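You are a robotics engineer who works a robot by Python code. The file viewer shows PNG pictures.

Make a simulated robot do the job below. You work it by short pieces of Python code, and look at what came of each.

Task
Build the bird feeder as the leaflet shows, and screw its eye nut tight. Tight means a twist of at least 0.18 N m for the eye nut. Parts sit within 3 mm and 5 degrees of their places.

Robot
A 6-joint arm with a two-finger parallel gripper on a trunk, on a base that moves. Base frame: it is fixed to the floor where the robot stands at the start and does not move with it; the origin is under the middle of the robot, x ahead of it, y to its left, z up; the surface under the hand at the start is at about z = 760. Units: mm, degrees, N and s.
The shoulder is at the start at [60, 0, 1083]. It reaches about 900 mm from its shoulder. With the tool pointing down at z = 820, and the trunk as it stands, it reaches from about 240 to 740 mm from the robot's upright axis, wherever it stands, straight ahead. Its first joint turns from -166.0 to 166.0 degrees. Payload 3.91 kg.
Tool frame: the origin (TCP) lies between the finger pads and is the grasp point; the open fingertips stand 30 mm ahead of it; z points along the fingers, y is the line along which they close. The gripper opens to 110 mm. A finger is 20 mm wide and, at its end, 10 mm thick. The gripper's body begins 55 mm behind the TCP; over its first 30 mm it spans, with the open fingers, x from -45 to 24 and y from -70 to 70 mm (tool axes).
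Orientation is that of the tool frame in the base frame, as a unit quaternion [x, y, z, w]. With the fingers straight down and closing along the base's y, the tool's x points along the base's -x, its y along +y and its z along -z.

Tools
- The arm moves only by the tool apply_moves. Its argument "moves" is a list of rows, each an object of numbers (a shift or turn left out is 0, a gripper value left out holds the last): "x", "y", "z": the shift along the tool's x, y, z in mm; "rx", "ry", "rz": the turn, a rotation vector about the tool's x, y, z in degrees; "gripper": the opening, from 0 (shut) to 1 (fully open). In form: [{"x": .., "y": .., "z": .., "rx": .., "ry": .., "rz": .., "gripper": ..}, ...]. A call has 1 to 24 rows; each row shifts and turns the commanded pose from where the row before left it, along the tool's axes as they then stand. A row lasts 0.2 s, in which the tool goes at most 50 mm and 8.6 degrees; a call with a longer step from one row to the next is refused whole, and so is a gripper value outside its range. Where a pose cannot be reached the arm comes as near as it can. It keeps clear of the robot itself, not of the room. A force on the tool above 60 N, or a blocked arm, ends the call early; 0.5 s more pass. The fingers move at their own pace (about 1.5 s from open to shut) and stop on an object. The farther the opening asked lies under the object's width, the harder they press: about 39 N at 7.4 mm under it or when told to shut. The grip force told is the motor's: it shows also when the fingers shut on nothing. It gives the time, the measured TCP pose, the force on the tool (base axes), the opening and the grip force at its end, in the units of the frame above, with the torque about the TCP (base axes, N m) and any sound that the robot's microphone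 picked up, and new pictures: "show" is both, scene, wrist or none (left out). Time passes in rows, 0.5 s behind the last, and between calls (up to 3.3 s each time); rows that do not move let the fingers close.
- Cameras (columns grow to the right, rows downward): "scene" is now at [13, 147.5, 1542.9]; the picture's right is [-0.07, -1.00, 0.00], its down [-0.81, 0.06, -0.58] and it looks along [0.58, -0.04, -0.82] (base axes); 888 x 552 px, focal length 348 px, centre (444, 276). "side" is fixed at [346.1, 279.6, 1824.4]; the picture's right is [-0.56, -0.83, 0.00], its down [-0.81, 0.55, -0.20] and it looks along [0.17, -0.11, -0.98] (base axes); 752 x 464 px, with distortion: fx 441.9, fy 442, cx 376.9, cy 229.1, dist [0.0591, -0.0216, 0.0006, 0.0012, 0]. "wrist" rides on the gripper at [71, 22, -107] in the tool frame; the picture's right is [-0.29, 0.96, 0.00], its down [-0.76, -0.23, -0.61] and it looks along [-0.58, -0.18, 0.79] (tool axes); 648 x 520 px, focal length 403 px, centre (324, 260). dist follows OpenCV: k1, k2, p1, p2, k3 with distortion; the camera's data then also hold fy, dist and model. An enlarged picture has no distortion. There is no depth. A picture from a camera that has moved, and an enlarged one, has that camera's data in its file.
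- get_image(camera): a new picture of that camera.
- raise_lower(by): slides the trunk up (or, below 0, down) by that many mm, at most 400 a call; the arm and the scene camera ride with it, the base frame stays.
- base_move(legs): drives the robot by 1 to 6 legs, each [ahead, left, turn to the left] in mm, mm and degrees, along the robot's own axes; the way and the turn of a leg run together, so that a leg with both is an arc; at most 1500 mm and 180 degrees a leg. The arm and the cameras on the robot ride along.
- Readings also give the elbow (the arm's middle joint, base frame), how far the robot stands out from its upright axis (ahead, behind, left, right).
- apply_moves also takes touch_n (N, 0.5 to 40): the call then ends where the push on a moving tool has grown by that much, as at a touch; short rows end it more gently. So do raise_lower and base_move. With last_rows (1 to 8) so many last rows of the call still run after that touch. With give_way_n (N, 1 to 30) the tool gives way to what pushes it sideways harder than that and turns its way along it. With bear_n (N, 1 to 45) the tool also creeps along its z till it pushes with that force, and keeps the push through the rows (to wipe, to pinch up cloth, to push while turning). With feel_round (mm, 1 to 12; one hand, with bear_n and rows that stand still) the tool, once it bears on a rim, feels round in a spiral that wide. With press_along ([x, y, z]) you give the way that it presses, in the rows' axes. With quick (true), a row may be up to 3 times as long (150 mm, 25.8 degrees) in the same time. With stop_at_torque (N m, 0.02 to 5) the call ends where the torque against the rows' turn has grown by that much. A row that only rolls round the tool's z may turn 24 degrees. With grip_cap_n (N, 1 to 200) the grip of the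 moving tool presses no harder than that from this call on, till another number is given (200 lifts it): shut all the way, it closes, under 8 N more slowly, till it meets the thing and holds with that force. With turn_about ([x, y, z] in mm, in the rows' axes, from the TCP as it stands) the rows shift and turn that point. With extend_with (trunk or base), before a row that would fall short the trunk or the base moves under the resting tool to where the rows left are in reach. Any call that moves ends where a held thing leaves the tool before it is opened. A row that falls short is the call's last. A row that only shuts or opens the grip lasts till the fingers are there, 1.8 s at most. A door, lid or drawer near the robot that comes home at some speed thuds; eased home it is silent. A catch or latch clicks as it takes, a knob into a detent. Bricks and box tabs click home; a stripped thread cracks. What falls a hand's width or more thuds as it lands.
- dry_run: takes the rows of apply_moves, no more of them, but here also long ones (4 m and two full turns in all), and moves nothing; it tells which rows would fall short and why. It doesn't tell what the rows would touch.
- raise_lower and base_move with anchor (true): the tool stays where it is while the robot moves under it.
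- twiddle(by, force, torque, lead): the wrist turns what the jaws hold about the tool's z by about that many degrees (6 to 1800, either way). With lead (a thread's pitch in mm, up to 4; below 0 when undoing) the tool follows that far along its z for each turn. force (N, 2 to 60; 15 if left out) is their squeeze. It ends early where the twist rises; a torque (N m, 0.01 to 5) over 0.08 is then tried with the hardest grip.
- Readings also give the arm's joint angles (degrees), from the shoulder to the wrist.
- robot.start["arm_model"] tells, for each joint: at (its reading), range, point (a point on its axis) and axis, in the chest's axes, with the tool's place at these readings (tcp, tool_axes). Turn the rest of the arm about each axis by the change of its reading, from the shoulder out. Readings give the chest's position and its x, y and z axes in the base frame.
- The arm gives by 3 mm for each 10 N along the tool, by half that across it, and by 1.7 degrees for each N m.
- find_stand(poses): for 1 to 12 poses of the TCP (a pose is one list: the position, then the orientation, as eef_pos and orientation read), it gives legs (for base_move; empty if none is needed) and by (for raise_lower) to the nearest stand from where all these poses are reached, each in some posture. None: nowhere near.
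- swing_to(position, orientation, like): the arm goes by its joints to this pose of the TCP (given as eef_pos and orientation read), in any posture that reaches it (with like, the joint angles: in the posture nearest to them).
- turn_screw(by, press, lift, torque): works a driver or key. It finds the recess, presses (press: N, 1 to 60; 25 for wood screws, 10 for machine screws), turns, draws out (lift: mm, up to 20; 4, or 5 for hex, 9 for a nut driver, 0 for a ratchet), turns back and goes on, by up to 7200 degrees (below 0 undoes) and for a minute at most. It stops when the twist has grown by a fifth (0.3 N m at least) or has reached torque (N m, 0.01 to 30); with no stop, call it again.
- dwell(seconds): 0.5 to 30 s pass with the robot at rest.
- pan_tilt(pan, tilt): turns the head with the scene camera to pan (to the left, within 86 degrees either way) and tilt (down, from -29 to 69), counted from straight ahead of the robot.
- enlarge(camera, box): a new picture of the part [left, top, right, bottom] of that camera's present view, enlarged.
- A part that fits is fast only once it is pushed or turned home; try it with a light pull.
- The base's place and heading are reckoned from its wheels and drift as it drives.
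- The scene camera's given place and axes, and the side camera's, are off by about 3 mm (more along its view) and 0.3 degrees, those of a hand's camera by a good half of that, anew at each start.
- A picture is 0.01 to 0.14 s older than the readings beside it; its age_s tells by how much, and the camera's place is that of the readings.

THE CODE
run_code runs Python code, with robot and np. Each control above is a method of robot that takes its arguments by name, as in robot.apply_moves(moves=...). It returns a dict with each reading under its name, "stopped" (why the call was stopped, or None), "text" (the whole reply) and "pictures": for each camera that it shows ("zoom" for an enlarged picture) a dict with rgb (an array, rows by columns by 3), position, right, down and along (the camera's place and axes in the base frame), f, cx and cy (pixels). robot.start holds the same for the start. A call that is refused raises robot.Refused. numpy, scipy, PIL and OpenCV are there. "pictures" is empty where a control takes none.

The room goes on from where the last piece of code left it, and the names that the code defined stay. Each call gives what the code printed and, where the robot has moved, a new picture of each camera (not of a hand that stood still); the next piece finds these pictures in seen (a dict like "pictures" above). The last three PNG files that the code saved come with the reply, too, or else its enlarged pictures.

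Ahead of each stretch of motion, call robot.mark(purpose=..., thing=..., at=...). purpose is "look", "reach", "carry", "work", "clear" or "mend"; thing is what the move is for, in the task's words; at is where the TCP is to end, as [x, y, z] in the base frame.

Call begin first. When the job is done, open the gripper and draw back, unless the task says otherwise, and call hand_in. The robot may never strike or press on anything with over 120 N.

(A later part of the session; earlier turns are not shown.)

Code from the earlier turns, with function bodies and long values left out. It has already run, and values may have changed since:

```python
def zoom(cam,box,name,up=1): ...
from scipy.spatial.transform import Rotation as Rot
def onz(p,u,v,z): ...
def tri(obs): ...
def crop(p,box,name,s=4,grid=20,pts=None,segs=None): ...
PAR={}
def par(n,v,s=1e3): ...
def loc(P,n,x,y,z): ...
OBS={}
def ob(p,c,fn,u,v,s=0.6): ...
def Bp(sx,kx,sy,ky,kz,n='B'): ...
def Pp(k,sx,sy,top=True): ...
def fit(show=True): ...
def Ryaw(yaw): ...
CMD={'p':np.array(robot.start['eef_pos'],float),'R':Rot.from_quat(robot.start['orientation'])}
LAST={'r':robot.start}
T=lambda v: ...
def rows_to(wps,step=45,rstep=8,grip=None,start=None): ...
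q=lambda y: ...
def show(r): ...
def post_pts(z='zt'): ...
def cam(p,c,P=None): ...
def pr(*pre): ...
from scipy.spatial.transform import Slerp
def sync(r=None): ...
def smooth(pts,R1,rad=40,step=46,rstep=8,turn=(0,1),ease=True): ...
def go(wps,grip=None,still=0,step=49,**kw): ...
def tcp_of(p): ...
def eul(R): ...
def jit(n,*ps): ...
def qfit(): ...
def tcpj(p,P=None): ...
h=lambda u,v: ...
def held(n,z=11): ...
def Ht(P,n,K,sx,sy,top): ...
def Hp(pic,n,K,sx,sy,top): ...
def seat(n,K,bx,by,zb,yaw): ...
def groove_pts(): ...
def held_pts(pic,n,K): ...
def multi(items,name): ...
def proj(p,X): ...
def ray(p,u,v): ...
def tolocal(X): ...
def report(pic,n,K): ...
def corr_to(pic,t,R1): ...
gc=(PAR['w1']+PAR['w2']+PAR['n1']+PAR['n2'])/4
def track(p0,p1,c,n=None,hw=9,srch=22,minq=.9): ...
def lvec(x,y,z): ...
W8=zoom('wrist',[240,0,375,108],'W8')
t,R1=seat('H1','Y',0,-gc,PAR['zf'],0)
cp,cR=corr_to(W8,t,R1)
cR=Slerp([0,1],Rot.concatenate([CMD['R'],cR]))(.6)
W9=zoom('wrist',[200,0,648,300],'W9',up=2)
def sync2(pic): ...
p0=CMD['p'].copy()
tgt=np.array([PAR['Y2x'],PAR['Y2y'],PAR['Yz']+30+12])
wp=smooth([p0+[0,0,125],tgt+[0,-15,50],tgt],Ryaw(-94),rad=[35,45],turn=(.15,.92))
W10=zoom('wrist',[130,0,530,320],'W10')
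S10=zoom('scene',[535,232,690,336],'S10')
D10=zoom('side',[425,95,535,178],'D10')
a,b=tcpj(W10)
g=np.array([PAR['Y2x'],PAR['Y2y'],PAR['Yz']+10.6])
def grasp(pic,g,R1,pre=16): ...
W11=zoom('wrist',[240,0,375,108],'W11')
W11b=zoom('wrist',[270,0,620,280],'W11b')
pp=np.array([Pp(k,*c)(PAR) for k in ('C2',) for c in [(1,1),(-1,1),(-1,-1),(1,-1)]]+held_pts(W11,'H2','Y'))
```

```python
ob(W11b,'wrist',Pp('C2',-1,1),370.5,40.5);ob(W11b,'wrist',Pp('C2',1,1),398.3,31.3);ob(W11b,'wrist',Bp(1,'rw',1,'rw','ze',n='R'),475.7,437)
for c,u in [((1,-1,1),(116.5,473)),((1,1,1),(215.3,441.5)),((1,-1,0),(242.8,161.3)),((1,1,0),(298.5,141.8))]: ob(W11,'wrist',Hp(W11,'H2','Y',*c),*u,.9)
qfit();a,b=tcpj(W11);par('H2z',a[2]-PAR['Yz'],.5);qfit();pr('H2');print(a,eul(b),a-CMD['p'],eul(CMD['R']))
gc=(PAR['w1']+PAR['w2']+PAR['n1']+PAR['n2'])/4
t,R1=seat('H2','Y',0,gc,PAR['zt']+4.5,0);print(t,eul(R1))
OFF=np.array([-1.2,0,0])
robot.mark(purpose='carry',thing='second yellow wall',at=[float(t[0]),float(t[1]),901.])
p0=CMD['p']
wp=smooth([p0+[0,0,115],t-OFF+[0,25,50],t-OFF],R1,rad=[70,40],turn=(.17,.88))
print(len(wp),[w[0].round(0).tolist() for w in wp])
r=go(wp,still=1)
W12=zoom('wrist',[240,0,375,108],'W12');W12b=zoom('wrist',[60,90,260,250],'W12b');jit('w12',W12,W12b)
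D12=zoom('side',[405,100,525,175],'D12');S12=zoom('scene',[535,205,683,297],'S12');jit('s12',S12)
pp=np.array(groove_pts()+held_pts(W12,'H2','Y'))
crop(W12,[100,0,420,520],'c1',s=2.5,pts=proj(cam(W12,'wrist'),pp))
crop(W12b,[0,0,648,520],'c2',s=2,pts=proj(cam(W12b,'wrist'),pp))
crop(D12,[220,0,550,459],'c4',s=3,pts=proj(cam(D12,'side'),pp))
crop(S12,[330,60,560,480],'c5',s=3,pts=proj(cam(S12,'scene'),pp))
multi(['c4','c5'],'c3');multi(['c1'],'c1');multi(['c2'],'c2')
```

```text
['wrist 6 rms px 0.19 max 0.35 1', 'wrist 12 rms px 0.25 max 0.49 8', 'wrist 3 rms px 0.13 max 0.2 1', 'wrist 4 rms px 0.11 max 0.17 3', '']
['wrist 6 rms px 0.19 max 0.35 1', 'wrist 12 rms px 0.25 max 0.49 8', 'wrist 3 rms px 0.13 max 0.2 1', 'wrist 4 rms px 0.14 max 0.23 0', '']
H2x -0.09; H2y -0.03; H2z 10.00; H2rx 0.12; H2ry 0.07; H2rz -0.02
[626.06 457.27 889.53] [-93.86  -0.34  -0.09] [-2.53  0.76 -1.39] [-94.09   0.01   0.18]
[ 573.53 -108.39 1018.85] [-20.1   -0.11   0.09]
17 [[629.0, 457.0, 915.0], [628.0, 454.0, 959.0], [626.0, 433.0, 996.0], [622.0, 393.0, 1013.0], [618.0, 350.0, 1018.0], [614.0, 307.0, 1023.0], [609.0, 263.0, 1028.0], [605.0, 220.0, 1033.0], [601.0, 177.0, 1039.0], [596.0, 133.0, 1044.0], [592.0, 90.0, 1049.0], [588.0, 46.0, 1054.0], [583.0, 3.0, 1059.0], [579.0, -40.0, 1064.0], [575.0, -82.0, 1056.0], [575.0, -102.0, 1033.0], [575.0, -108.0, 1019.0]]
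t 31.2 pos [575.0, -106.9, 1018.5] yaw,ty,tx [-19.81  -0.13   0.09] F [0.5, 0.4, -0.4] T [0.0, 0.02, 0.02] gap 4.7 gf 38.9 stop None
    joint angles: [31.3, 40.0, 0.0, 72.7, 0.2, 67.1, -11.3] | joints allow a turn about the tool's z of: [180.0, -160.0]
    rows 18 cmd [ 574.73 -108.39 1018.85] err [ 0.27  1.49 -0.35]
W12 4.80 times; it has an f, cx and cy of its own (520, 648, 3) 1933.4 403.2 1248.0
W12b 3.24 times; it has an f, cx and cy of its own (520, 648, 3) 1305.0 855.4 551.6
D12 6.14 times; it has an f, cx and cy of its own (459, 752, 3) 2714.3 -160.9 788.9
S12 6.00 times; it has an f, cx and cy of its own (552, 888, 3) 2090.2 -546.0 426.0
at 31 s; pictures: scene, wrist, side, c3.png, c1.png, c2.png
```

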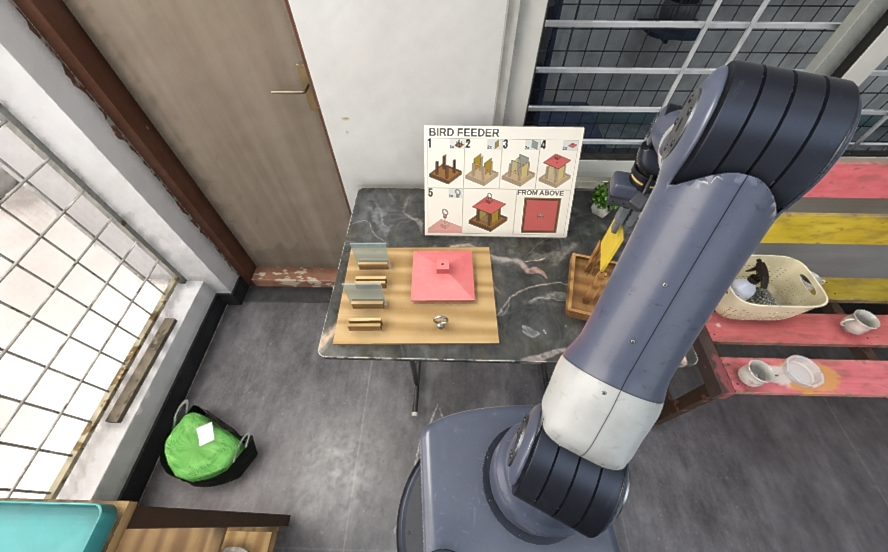

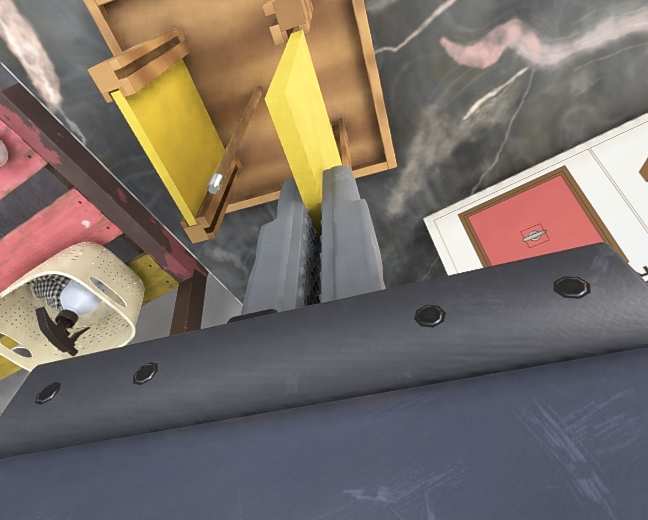

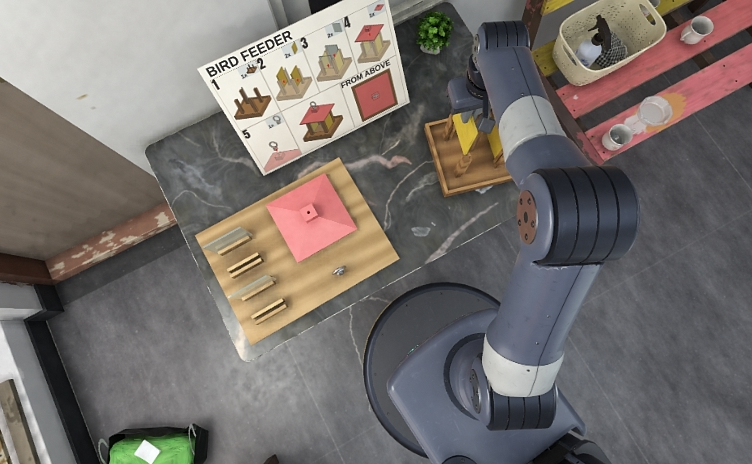

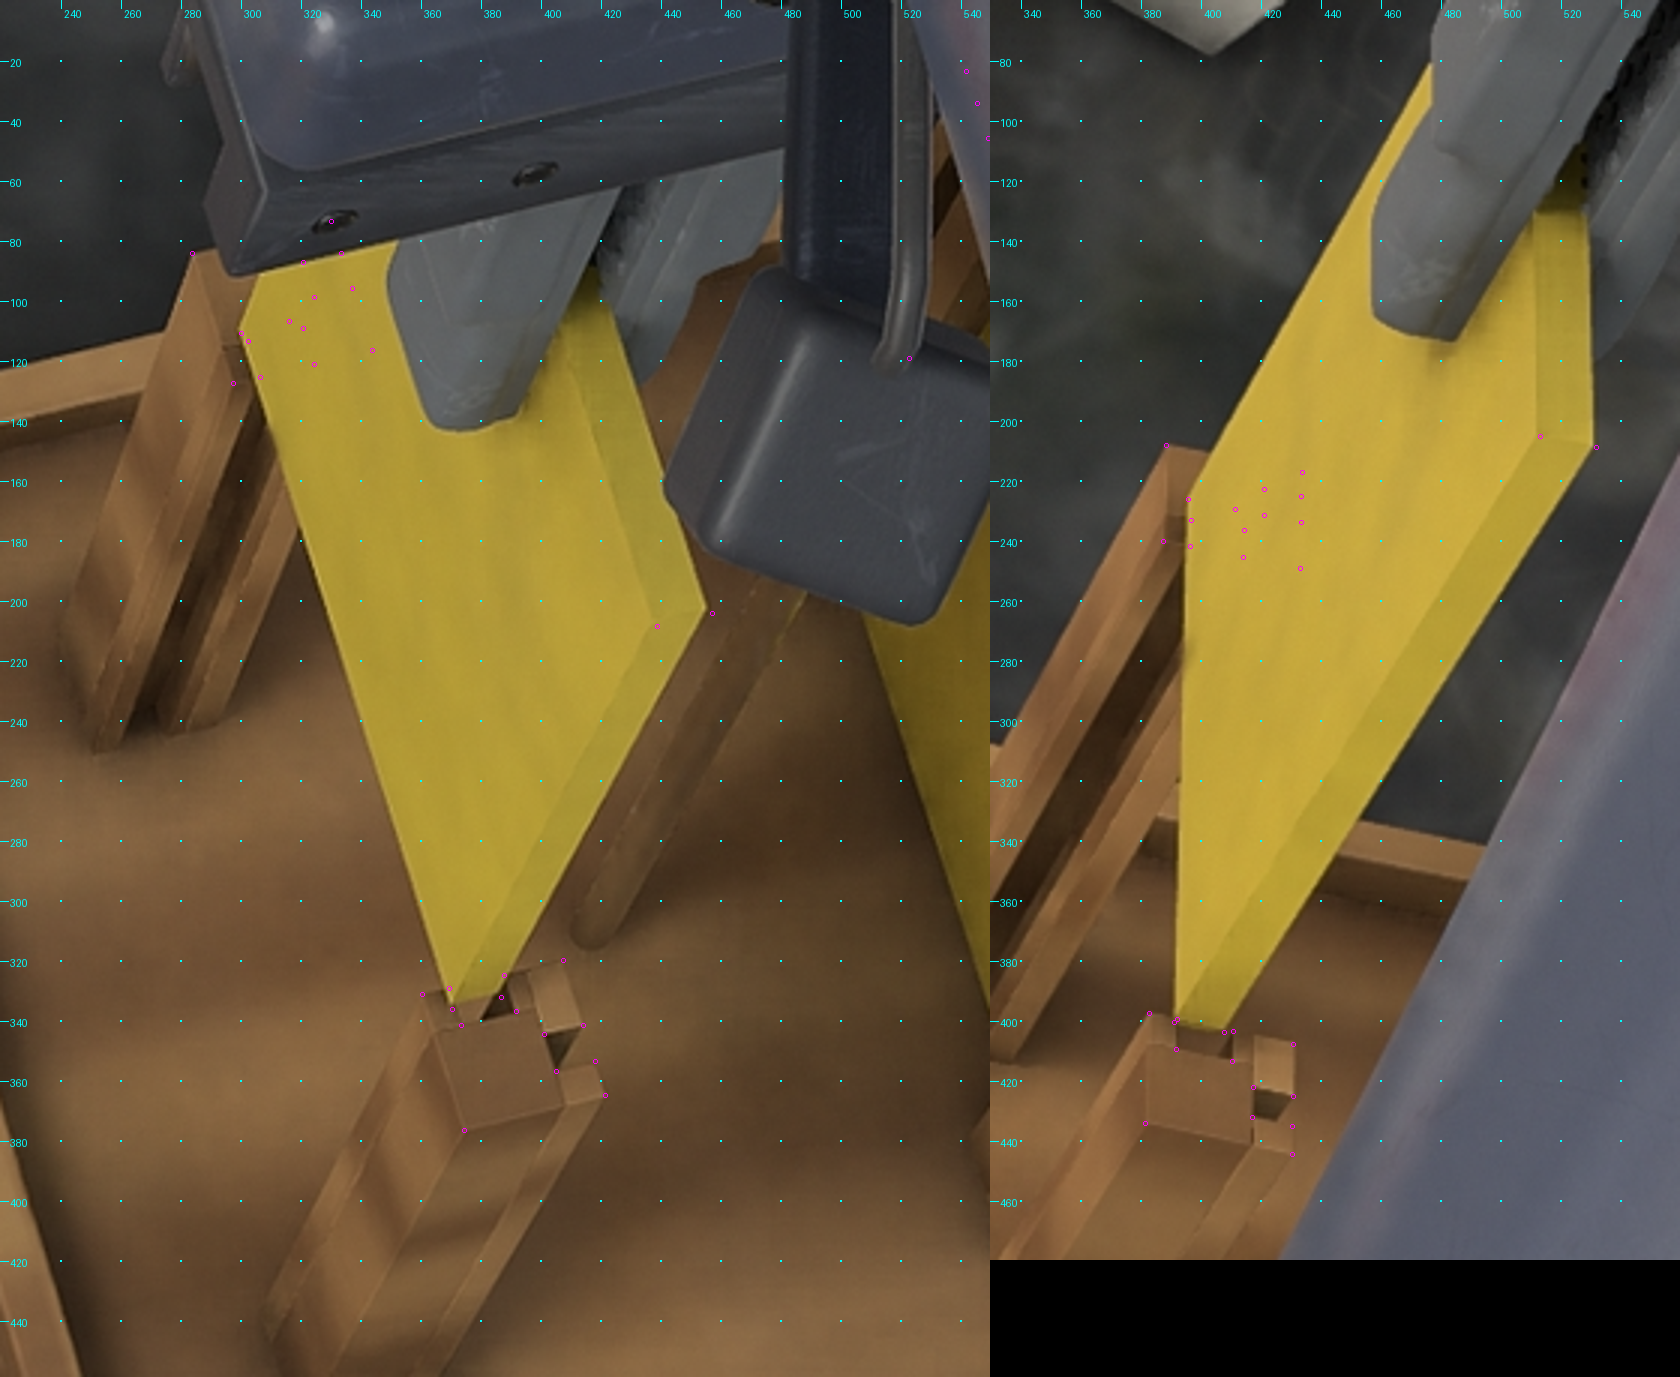

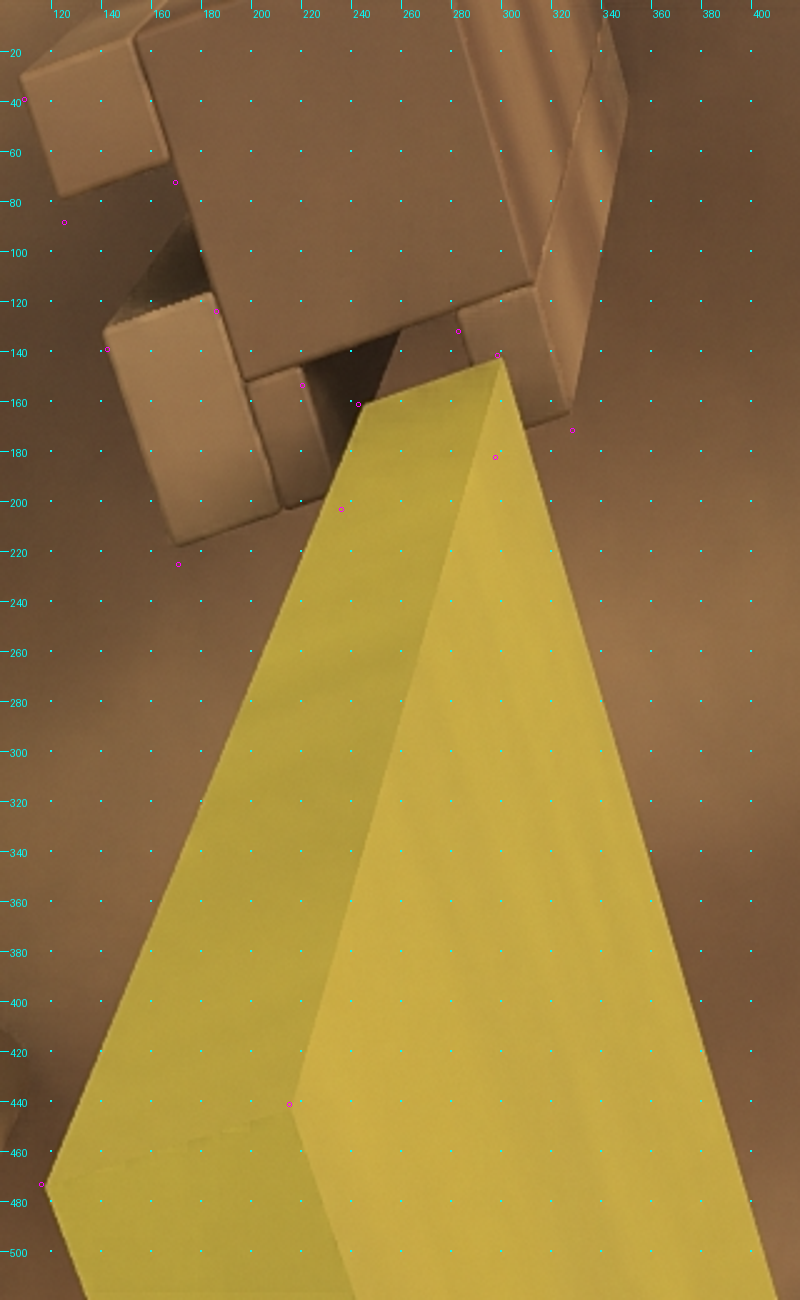

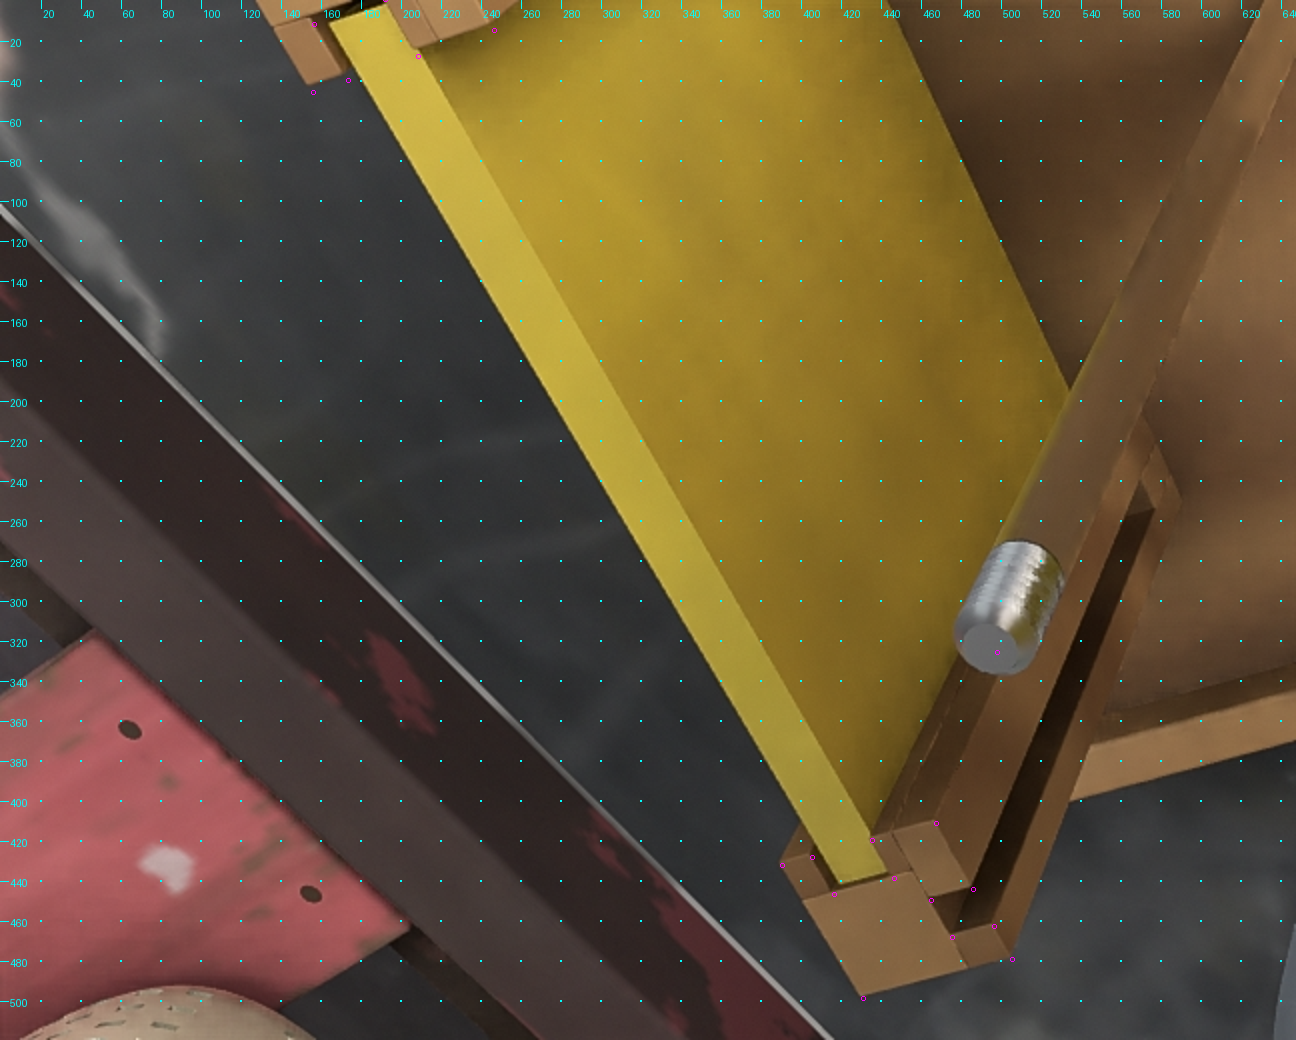

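```python
for a,u,v in [((-1,'po',1,'pi','zt'),107.5,29.5),((-1,'n1',1,'pi','zt'),123.5,79),((-1,'n2',1,'pi','zt'),140.5,131),((-1,'n2',1,'pg','zt'),185,115.5),((-1,'pi',1,'pi','zt'),170,218.3),((-1,'pg',1,'w2','zt'),220,145.3),((-1,'pg',1,'w1','zt'),282.3,123.3),((-1,'pi',1,'po','zt'),329,164)]: ob(W12,'wrist',Bp(*a),u,v,.9)
for a,u,v in [((-1,'pi',-1,'po','zt'),153,41.7),((1,'pi',-1,'pi','zt'),466.3,409.3),((1,'po',-1,'pi','zt'),504.3,477.7),((1,'po',-1,'po','zt'),430,497.7),((1,'pi',-1,'po','zt'),389.3,430.3),((1,'n2',-1,'pi','zt'),485,442.3),((0,0,0,0,'zrod'),494.7,323.7)]: ob(W12b,'wrist',Bp(*a),u,v,.8)
del OBS[id(W11)]
for c,u in [((1,-1,1),(117.3,474.3)),((1,1,1),(216.3,442.8)),((1,-1,0),(244.8,161.5)),((1,1,0),(300.5,142))]: ob(W12,'wrist',Hp(W12,'H2','Y',*c),*u,.9)
for c,u in [((1,-1,1),(455.3,202.3)),((1,1,0),(369.7,334.7)),((1,-1,0),(385.7,330.7)),((-1,1,0),(298.7,109))]: ob(D12,'side',Hp(W12,'H2','Y',*c),*u)
for a,u,v in [((1,'po',1,'po','zt'),283.7,84),((-1,'po',1,'po','zt'),374.5,376.5),((-1,'po',1,'pi','zt'),421.5,364.7),((-1,'pi',1,'pi','zt'),407.5,319.8)]: ob(D12,'side',Bp(*a),u,v)
for c,u in [((1,-1,1),(531,208)),((1,1,0),(391,399.7)),((1,-1,0),(407.5,403.3)),((-1,1,0),(395.3,225.7))]: ob(S12,'scene',Hp(W12,'H2','Y',*c),*u)
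for a,u,v in [((1,'po',1,'po','zt'),388.7,208),((-1,'po',1,'po','zt'),381.5,434),((-1,'po',1,'pi','zt'),430.5,444.3),((-1,'pi',1,'pi','zt'),431,407.3)]: ob(S12,'scene',Bp(*a),u,v)
qfit();report(W12,'H2','Y');print(gc)
```

```text
['wrist 12 rms px 0.29 max 0.69 7', 'wrist 7 rms px 0.33 max 0.81 6', 'side 8 rms px 0.19 max 0.38 3', 'scene 8 rms px 0.11 max 0.21 0', '']
end 1 bottom [-44.24  54.01   3.27] top [-44.42  53.81 115.41]
end -1 bottom [46.48 54.22  3.42] top [ 46.3   54.02 115.56]
tcp [ 574.78 -106.97 1017.71] [-20.01  -0.22   0.11] raw [ 574.17 -106.66 1018.5 ] [-20.01  -0.24   0.19] off [ 0.05  1.42 -1.14] [-20.1   -0.11   0.09]
52.04161698555981
at 31 s; pictures: none, as the robot has not moved
```

```python
r=go([(CMD['p']+lvec(-1.05,-2.1,-1.6),CMD['R'])],still=1)
W13=zoom('wrist',[240,0,375,108],'W13');W13b=zoom('wrist',[60,90,260,250],'W13b');jit('w13',W13,W13b)
D13=zoom('side',[405,100,525,175],'D13')
track(W12,W13,'wrist',8,minq=.93);track(W12b,W13b,'wrist',7,srch=14)
qfit();track(D12,D13,'side',0);report(W13,'H2','Y')
pp=np.array(groove_pts()+held_pts(W13,'H2','Y'))
crop(W13,[100,0,420,300],'c1',s=2.5,pts=proj(cam(W13,'wrist'),pp))
crop(D13,[270,70,470,400],'c2',s=3,pts=proj(cam(D13,'side'),pp))
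```

```text
t 31.8 pos [572.0, -108.8, 1016.4] yaw,ty,tx [-19.81  -0.13   0.09] F [0.6, 0.7, -0.2] T [0.01, -0.01, 0.02] gap 4.7 gf 39.4 stop None
    joint angles: [31.5, 40.0, 0.0, 73.1, 0.2, 66.8, -11.6] | joints allow a turn about the tool's z of: [180.0, -160.0]
    rows 2 cmd [ 573.02 -110.   1017.25] err [-1.02  1.2  -0.85]
W13 4.80 times; it has an f, cx and cy of its own (520, 648, 3) 1933.4 403.2 1248.0
W13b 3.24 times; it has an f, cx and cy of its own (520, 648, 3) 1305.0 855.4 551.6
D13 6.14 times; it has an f, cx and cy of its own (459, 752, 3) 2714.3 -160.9 788.9
[(-4.6, -6.4), (-5.0, -6.3), (-4.9, -5.4), (-4.0, -5.5), None, None, None, None]
[(-4.0, -2.9), (-2.8, -2.0), (-3.2, -2.0), (-2.3, -1.2), (-2.8, -2.3), (-2.7, -2.2), None]
['side 8 rms px 0.19 max 0.39 3', 'scene 8 rms px 0.11 max 0.21 0', 'wrist 4 rms px 0.3 max 0.46 3', 'wrist 6 rms px 0.31 max 0.62 2', '']
[]
end 1 bottom [-45.79  51.98   1.43] top [-45.87  51.67 113.56]
end -1 bottom [44.92 52.16  1.49] top [ 44.84  51.85 113.62]
tcp [ 572.58 -108.49 1015.85] [-20.03  -0.19   0.18] raw [ 572.08 -108.51 1015.92] [-20.04  -0.15   0.17] off [-0.44  1.51 -1.41] [-20.1   -0.11   0.09]
at 32 s; pictures: scene, wrist, side, D13.png, c1.png, c2.png
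```

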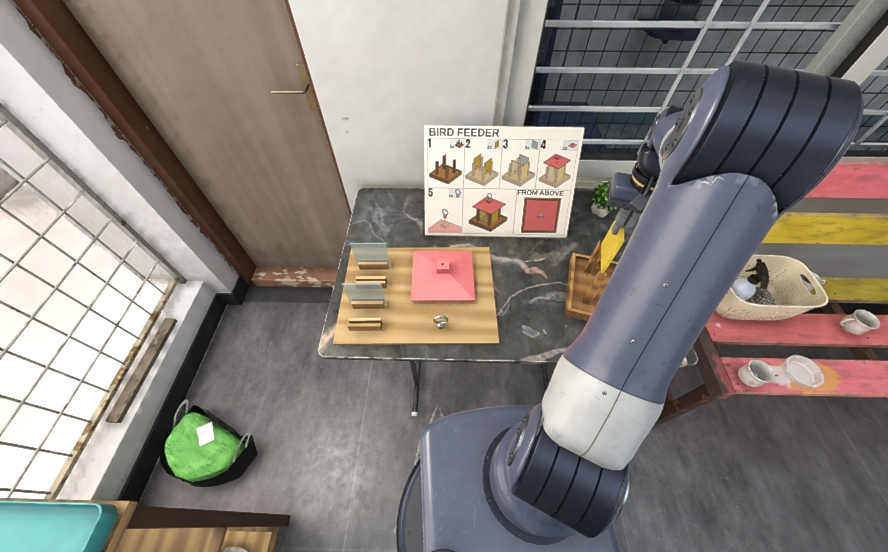

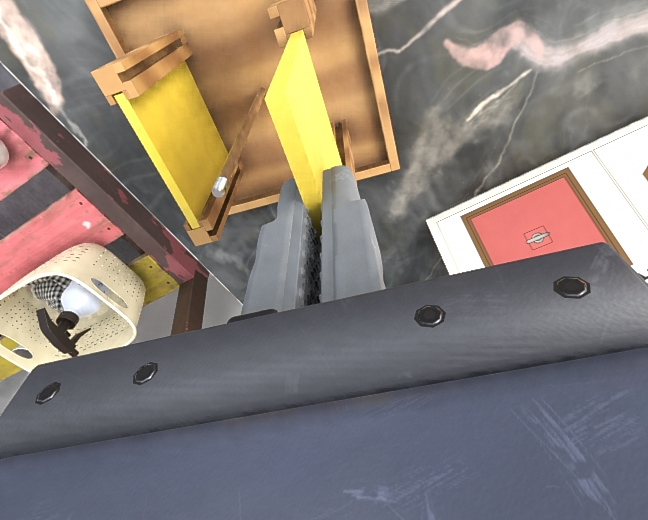

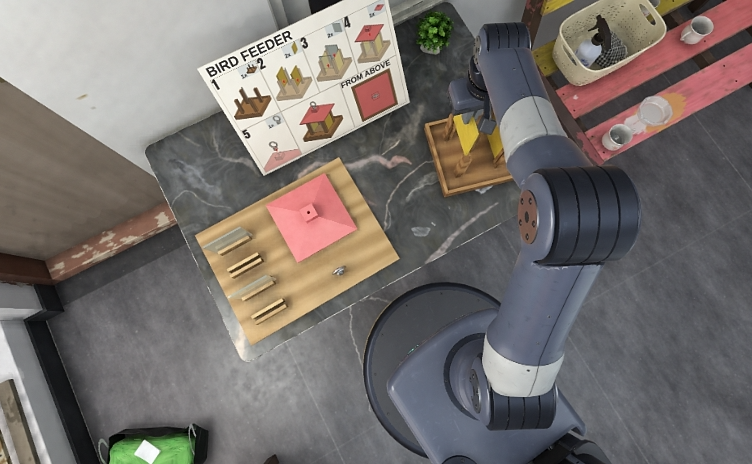

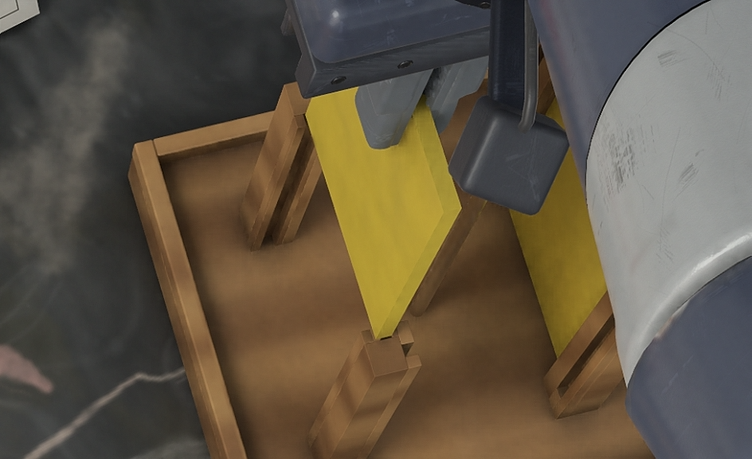

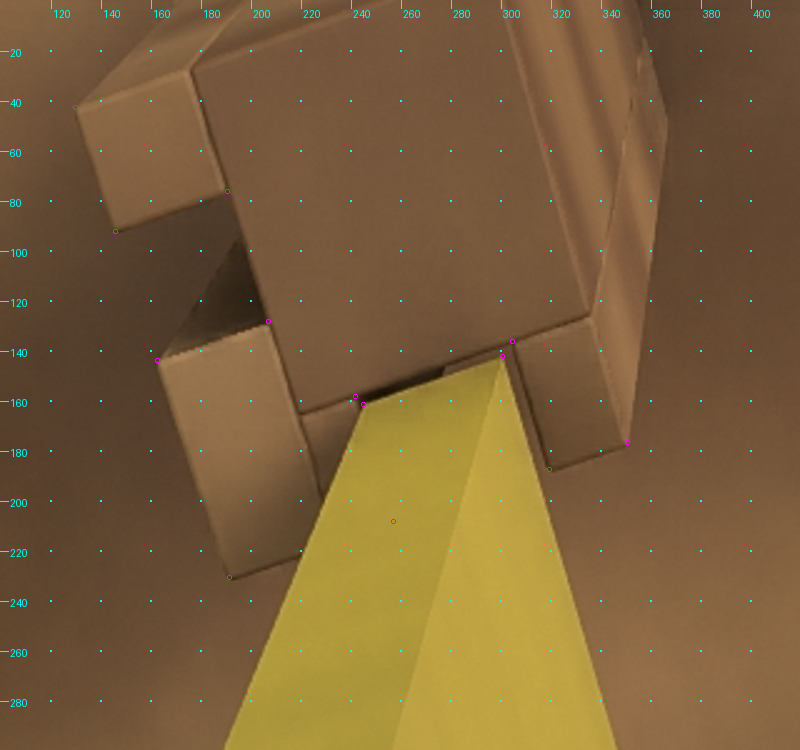

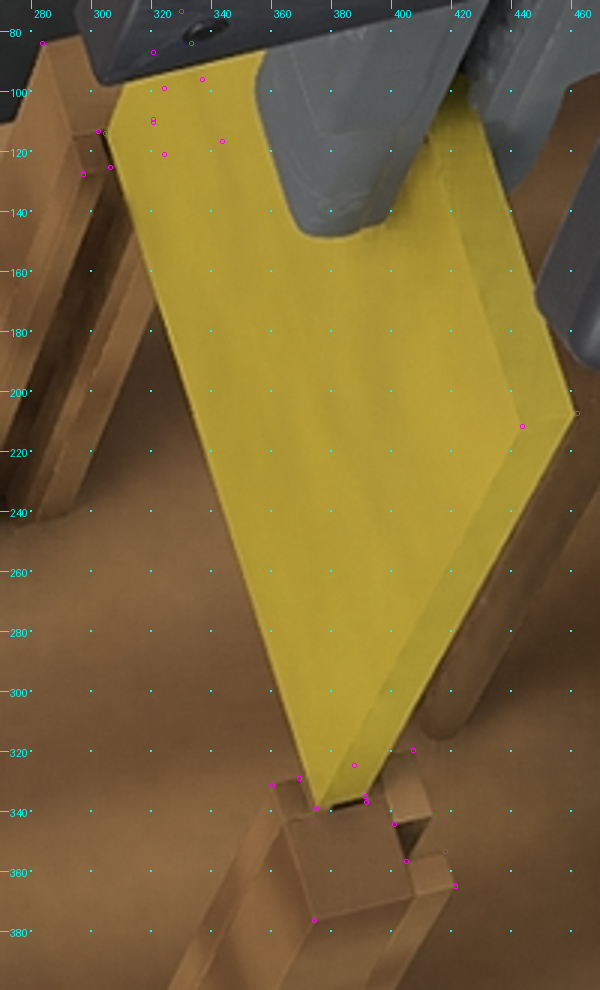

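```python
p0=CMD['p'].copy();R_=CMD['R'];dz=-(1.45+PAR['zt']-PAR['zf'])
r=go([(p0+lvec(.5,0,-.3),R_),(p0+lvec(.55,0,-2.5),R_),(p0+lvec(.6,0,-6),R_),(p0+lvec(.5,.1,dz+4),R_),(p0+lvec(.5,.1,dz+1.5),R_),(p0+lvec(.5,.1,dz-1.5),R_)],touch_n=6,step=25)
W14=zoom('wrist',[200,0,520,256],'W14',up=1.5)
```

```text
t 37.9 pos [573.8, -108.1, 902.5] yaw,ty,tx [-19.81  -0.13   0.09] F [-0.5, 0.2, -1.0] T [-0.03, 0.01, -0.02] gap 4.7 gf 39.3 stop stopped in row 10: the force on the tool changed by as much as was asked; the commanded pose now lies on the row's line, as far along as the tool got
    joint angles: [31.5, 50.5, 0.0, 77.4, 0.2, 52.0, -11.6] | joints allow a turn about the tool's z of: [180.0, -160.0] | stopped in row 10: the force on the tool changed by as much as was asked; the commanded pose now lies on the row's line, as far along as the tool got
    rows 10 cmd [ 573.53 -110.08  899.88] err [0.27 1.98 2.62]
W14 2.03 times; it has an f, cx and cy of its own (520, 648, 3) 815.7 251.1 526.5
at 38 s; pictures: scene, wrist, side, W14.png
```

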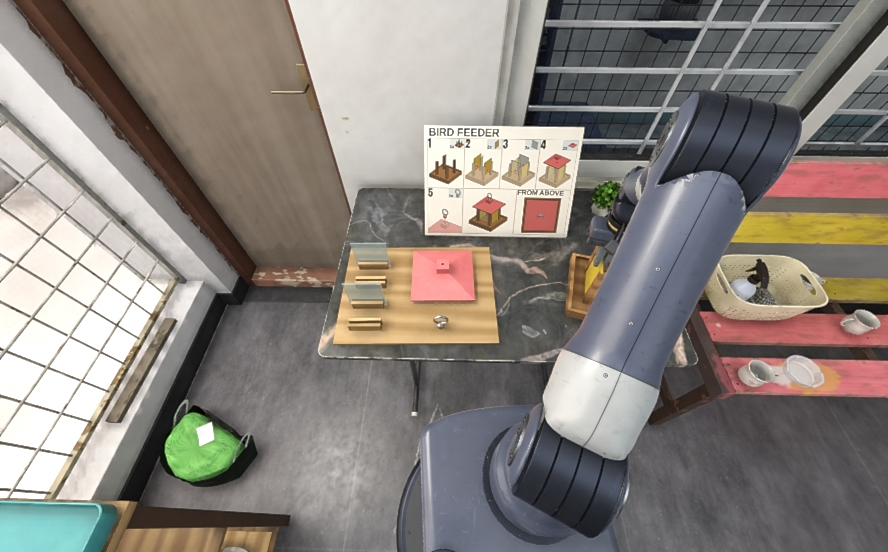

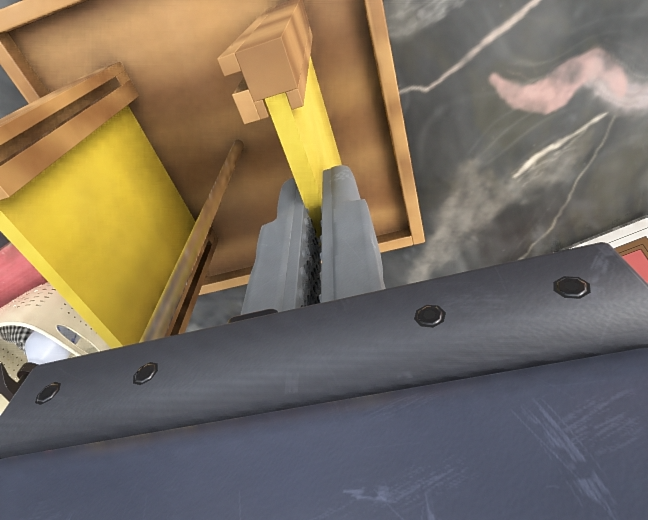

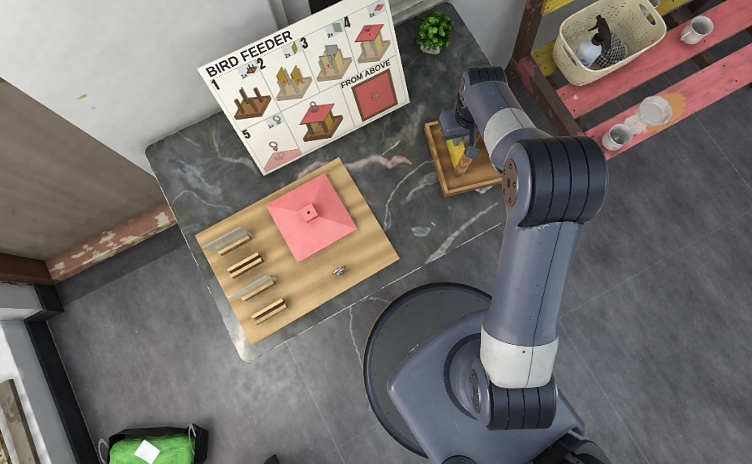

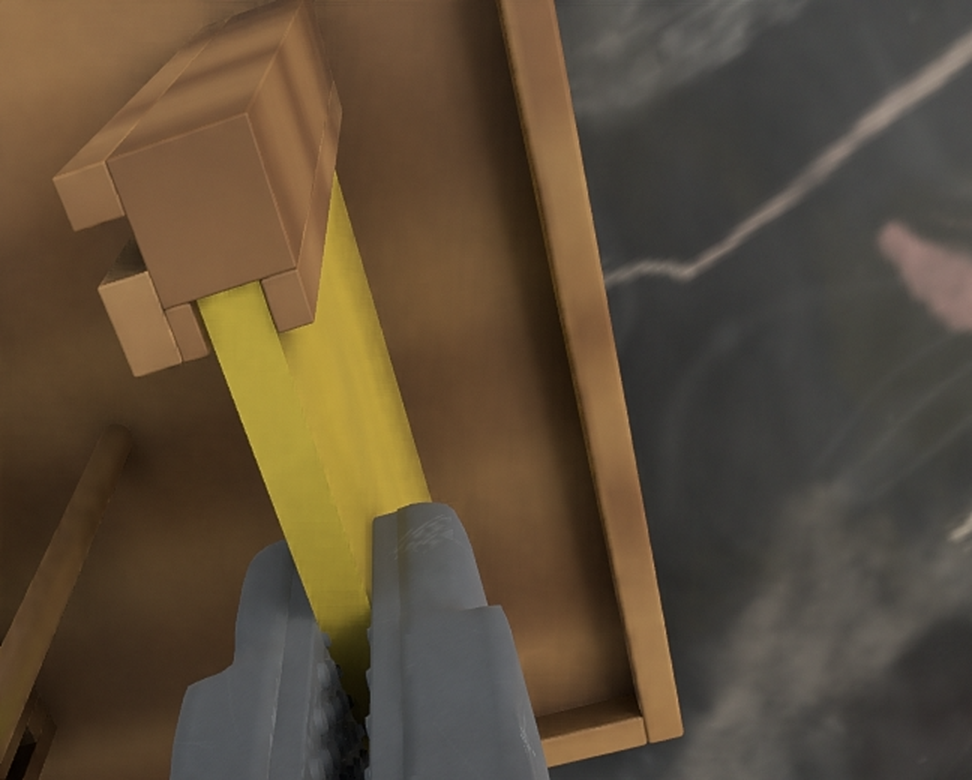

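```python
sync2(W14)
p0=CMD['p'].copy()
robot.mark(purpose='clear',thing='second yellow wall',at=[float(p0[0]),float(p0[1]),950.])
show(robot.apply_moves(moves=[dict(gripper=24/110)]))
tgt=loc(PAR,'C1',PAR['C1l']-.35,0,PAR['Cz']+30+12)
robot.mark(purpose='reach',thing='first clear pane',at=[float(tgt[0]),float(tgt[1]),879.])
wp=smooth([p0+[0,0,85],tgt+[0,-15,50],tgt],Ryaw(86),rad=[40,45],turn=(.1,.95))
print([w[0].round(0).tolist() for w in wp])
r=go(wp,still=1)
W15=zoom('wrist',[40,0,440,320],'W15');jit('w15',W15)
pp=[Pp(k,*c)(PAR) for k in ('C1','C2') for c in [(1,1),(-1,1),(-1,-1),(1,-1),(1,-1,False),(-1,-1,False)]]
S15=zoom('scene',[535,232,690,336],'S15');jit('s15',S15)
D15=zoom('side',[425,95,535,178],'D15')
crop(S15,[180,30,690,540],'c2',s=2,pts=proj(cam(S15,'scene'),np.array(groove_pts())))
crop(D15,[120,10,660,420],'c3',s=2.2,pts=proj(cam(D15,'side'),np.array(groove_pts())))
crop(W15,[0,0,648,520],'c1',s=2.2,pts=proj(cam(W15,'wrist'),np.array(pp)))
```

```text
sync [ 573.36 -108.53  902.02] [-19.98  -0.13   0.11]
t 38.7 pos [574.4, -108.7, 900.5] yaw,ty,tx [-19.81  -0.02   0.11] F [0.2, -0.7, -0.7] T [-0.01, 0.02, -0.03] gap 23.9 gf 0.0 stop None
    mean force: [0.17, -0.19, 0.3] | joint angles: [31.5, 50.7, 0.0, 77.2, 0.2, 52.0, -11.6] | joints allow a turn about the tool's z of: [180.0, -160.0]
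[[573.0, -109.0, 926.0], [573.0, -105.0, 968.0], [573.0, -69.0, 985.0], [572.0, -26.0, 983.0], [571.0, 17.0, 981.0], [570.0, 59.0, 979.0], [570.0, 102.0, 977.0], [569.0, 145.0, 974.0], [568.0, 187.0, 972.0], [567.0, 230.0, 970.0], [567.0, 273.0, 968.0], [566.0, 315.0, 966.0], [565.0, 358.0, 964.0], [564.0, 400.0, 962.0], [564.0, 440.0, 948.0], [564.0, 457.0, 924.0], [564.0, 462.0, 909.0]]
t 43.3 pos [565.0, 461.1, 908.3] yaw,ty,tx [86.11 -0.16 -0.17] F [0.0, -0.4, -0.5] T [0.0, -0.04, 0.0] gap 23.9 gf 0.1 stop None
    joint angles: [-35.6, 51.4, 0.0, 74.1, -0.3, 54.4, -50.2] | joints allow a turn about the tool's z of: [220.0, -120.0]
    rows 18 cmd [563.53 461.54 909.49] err [ 1.47 -0.44 -1.19]
W15 1.62 times; it has an f, cx and cy of its own (520, 648, 3) 652.5 460.1 421.2
S15 5.31 times; it has an f, cx and cy of its own (552, 888, 3) 1849.1 -450.3 233.5
D15 5.55 times; it has an f, cx and cy of its own (459, 752, 3) 2452.4 -191.6 740.0
at 43 s; pictures: scene, wrist, side, c2.png, c3.png, c1.png
```

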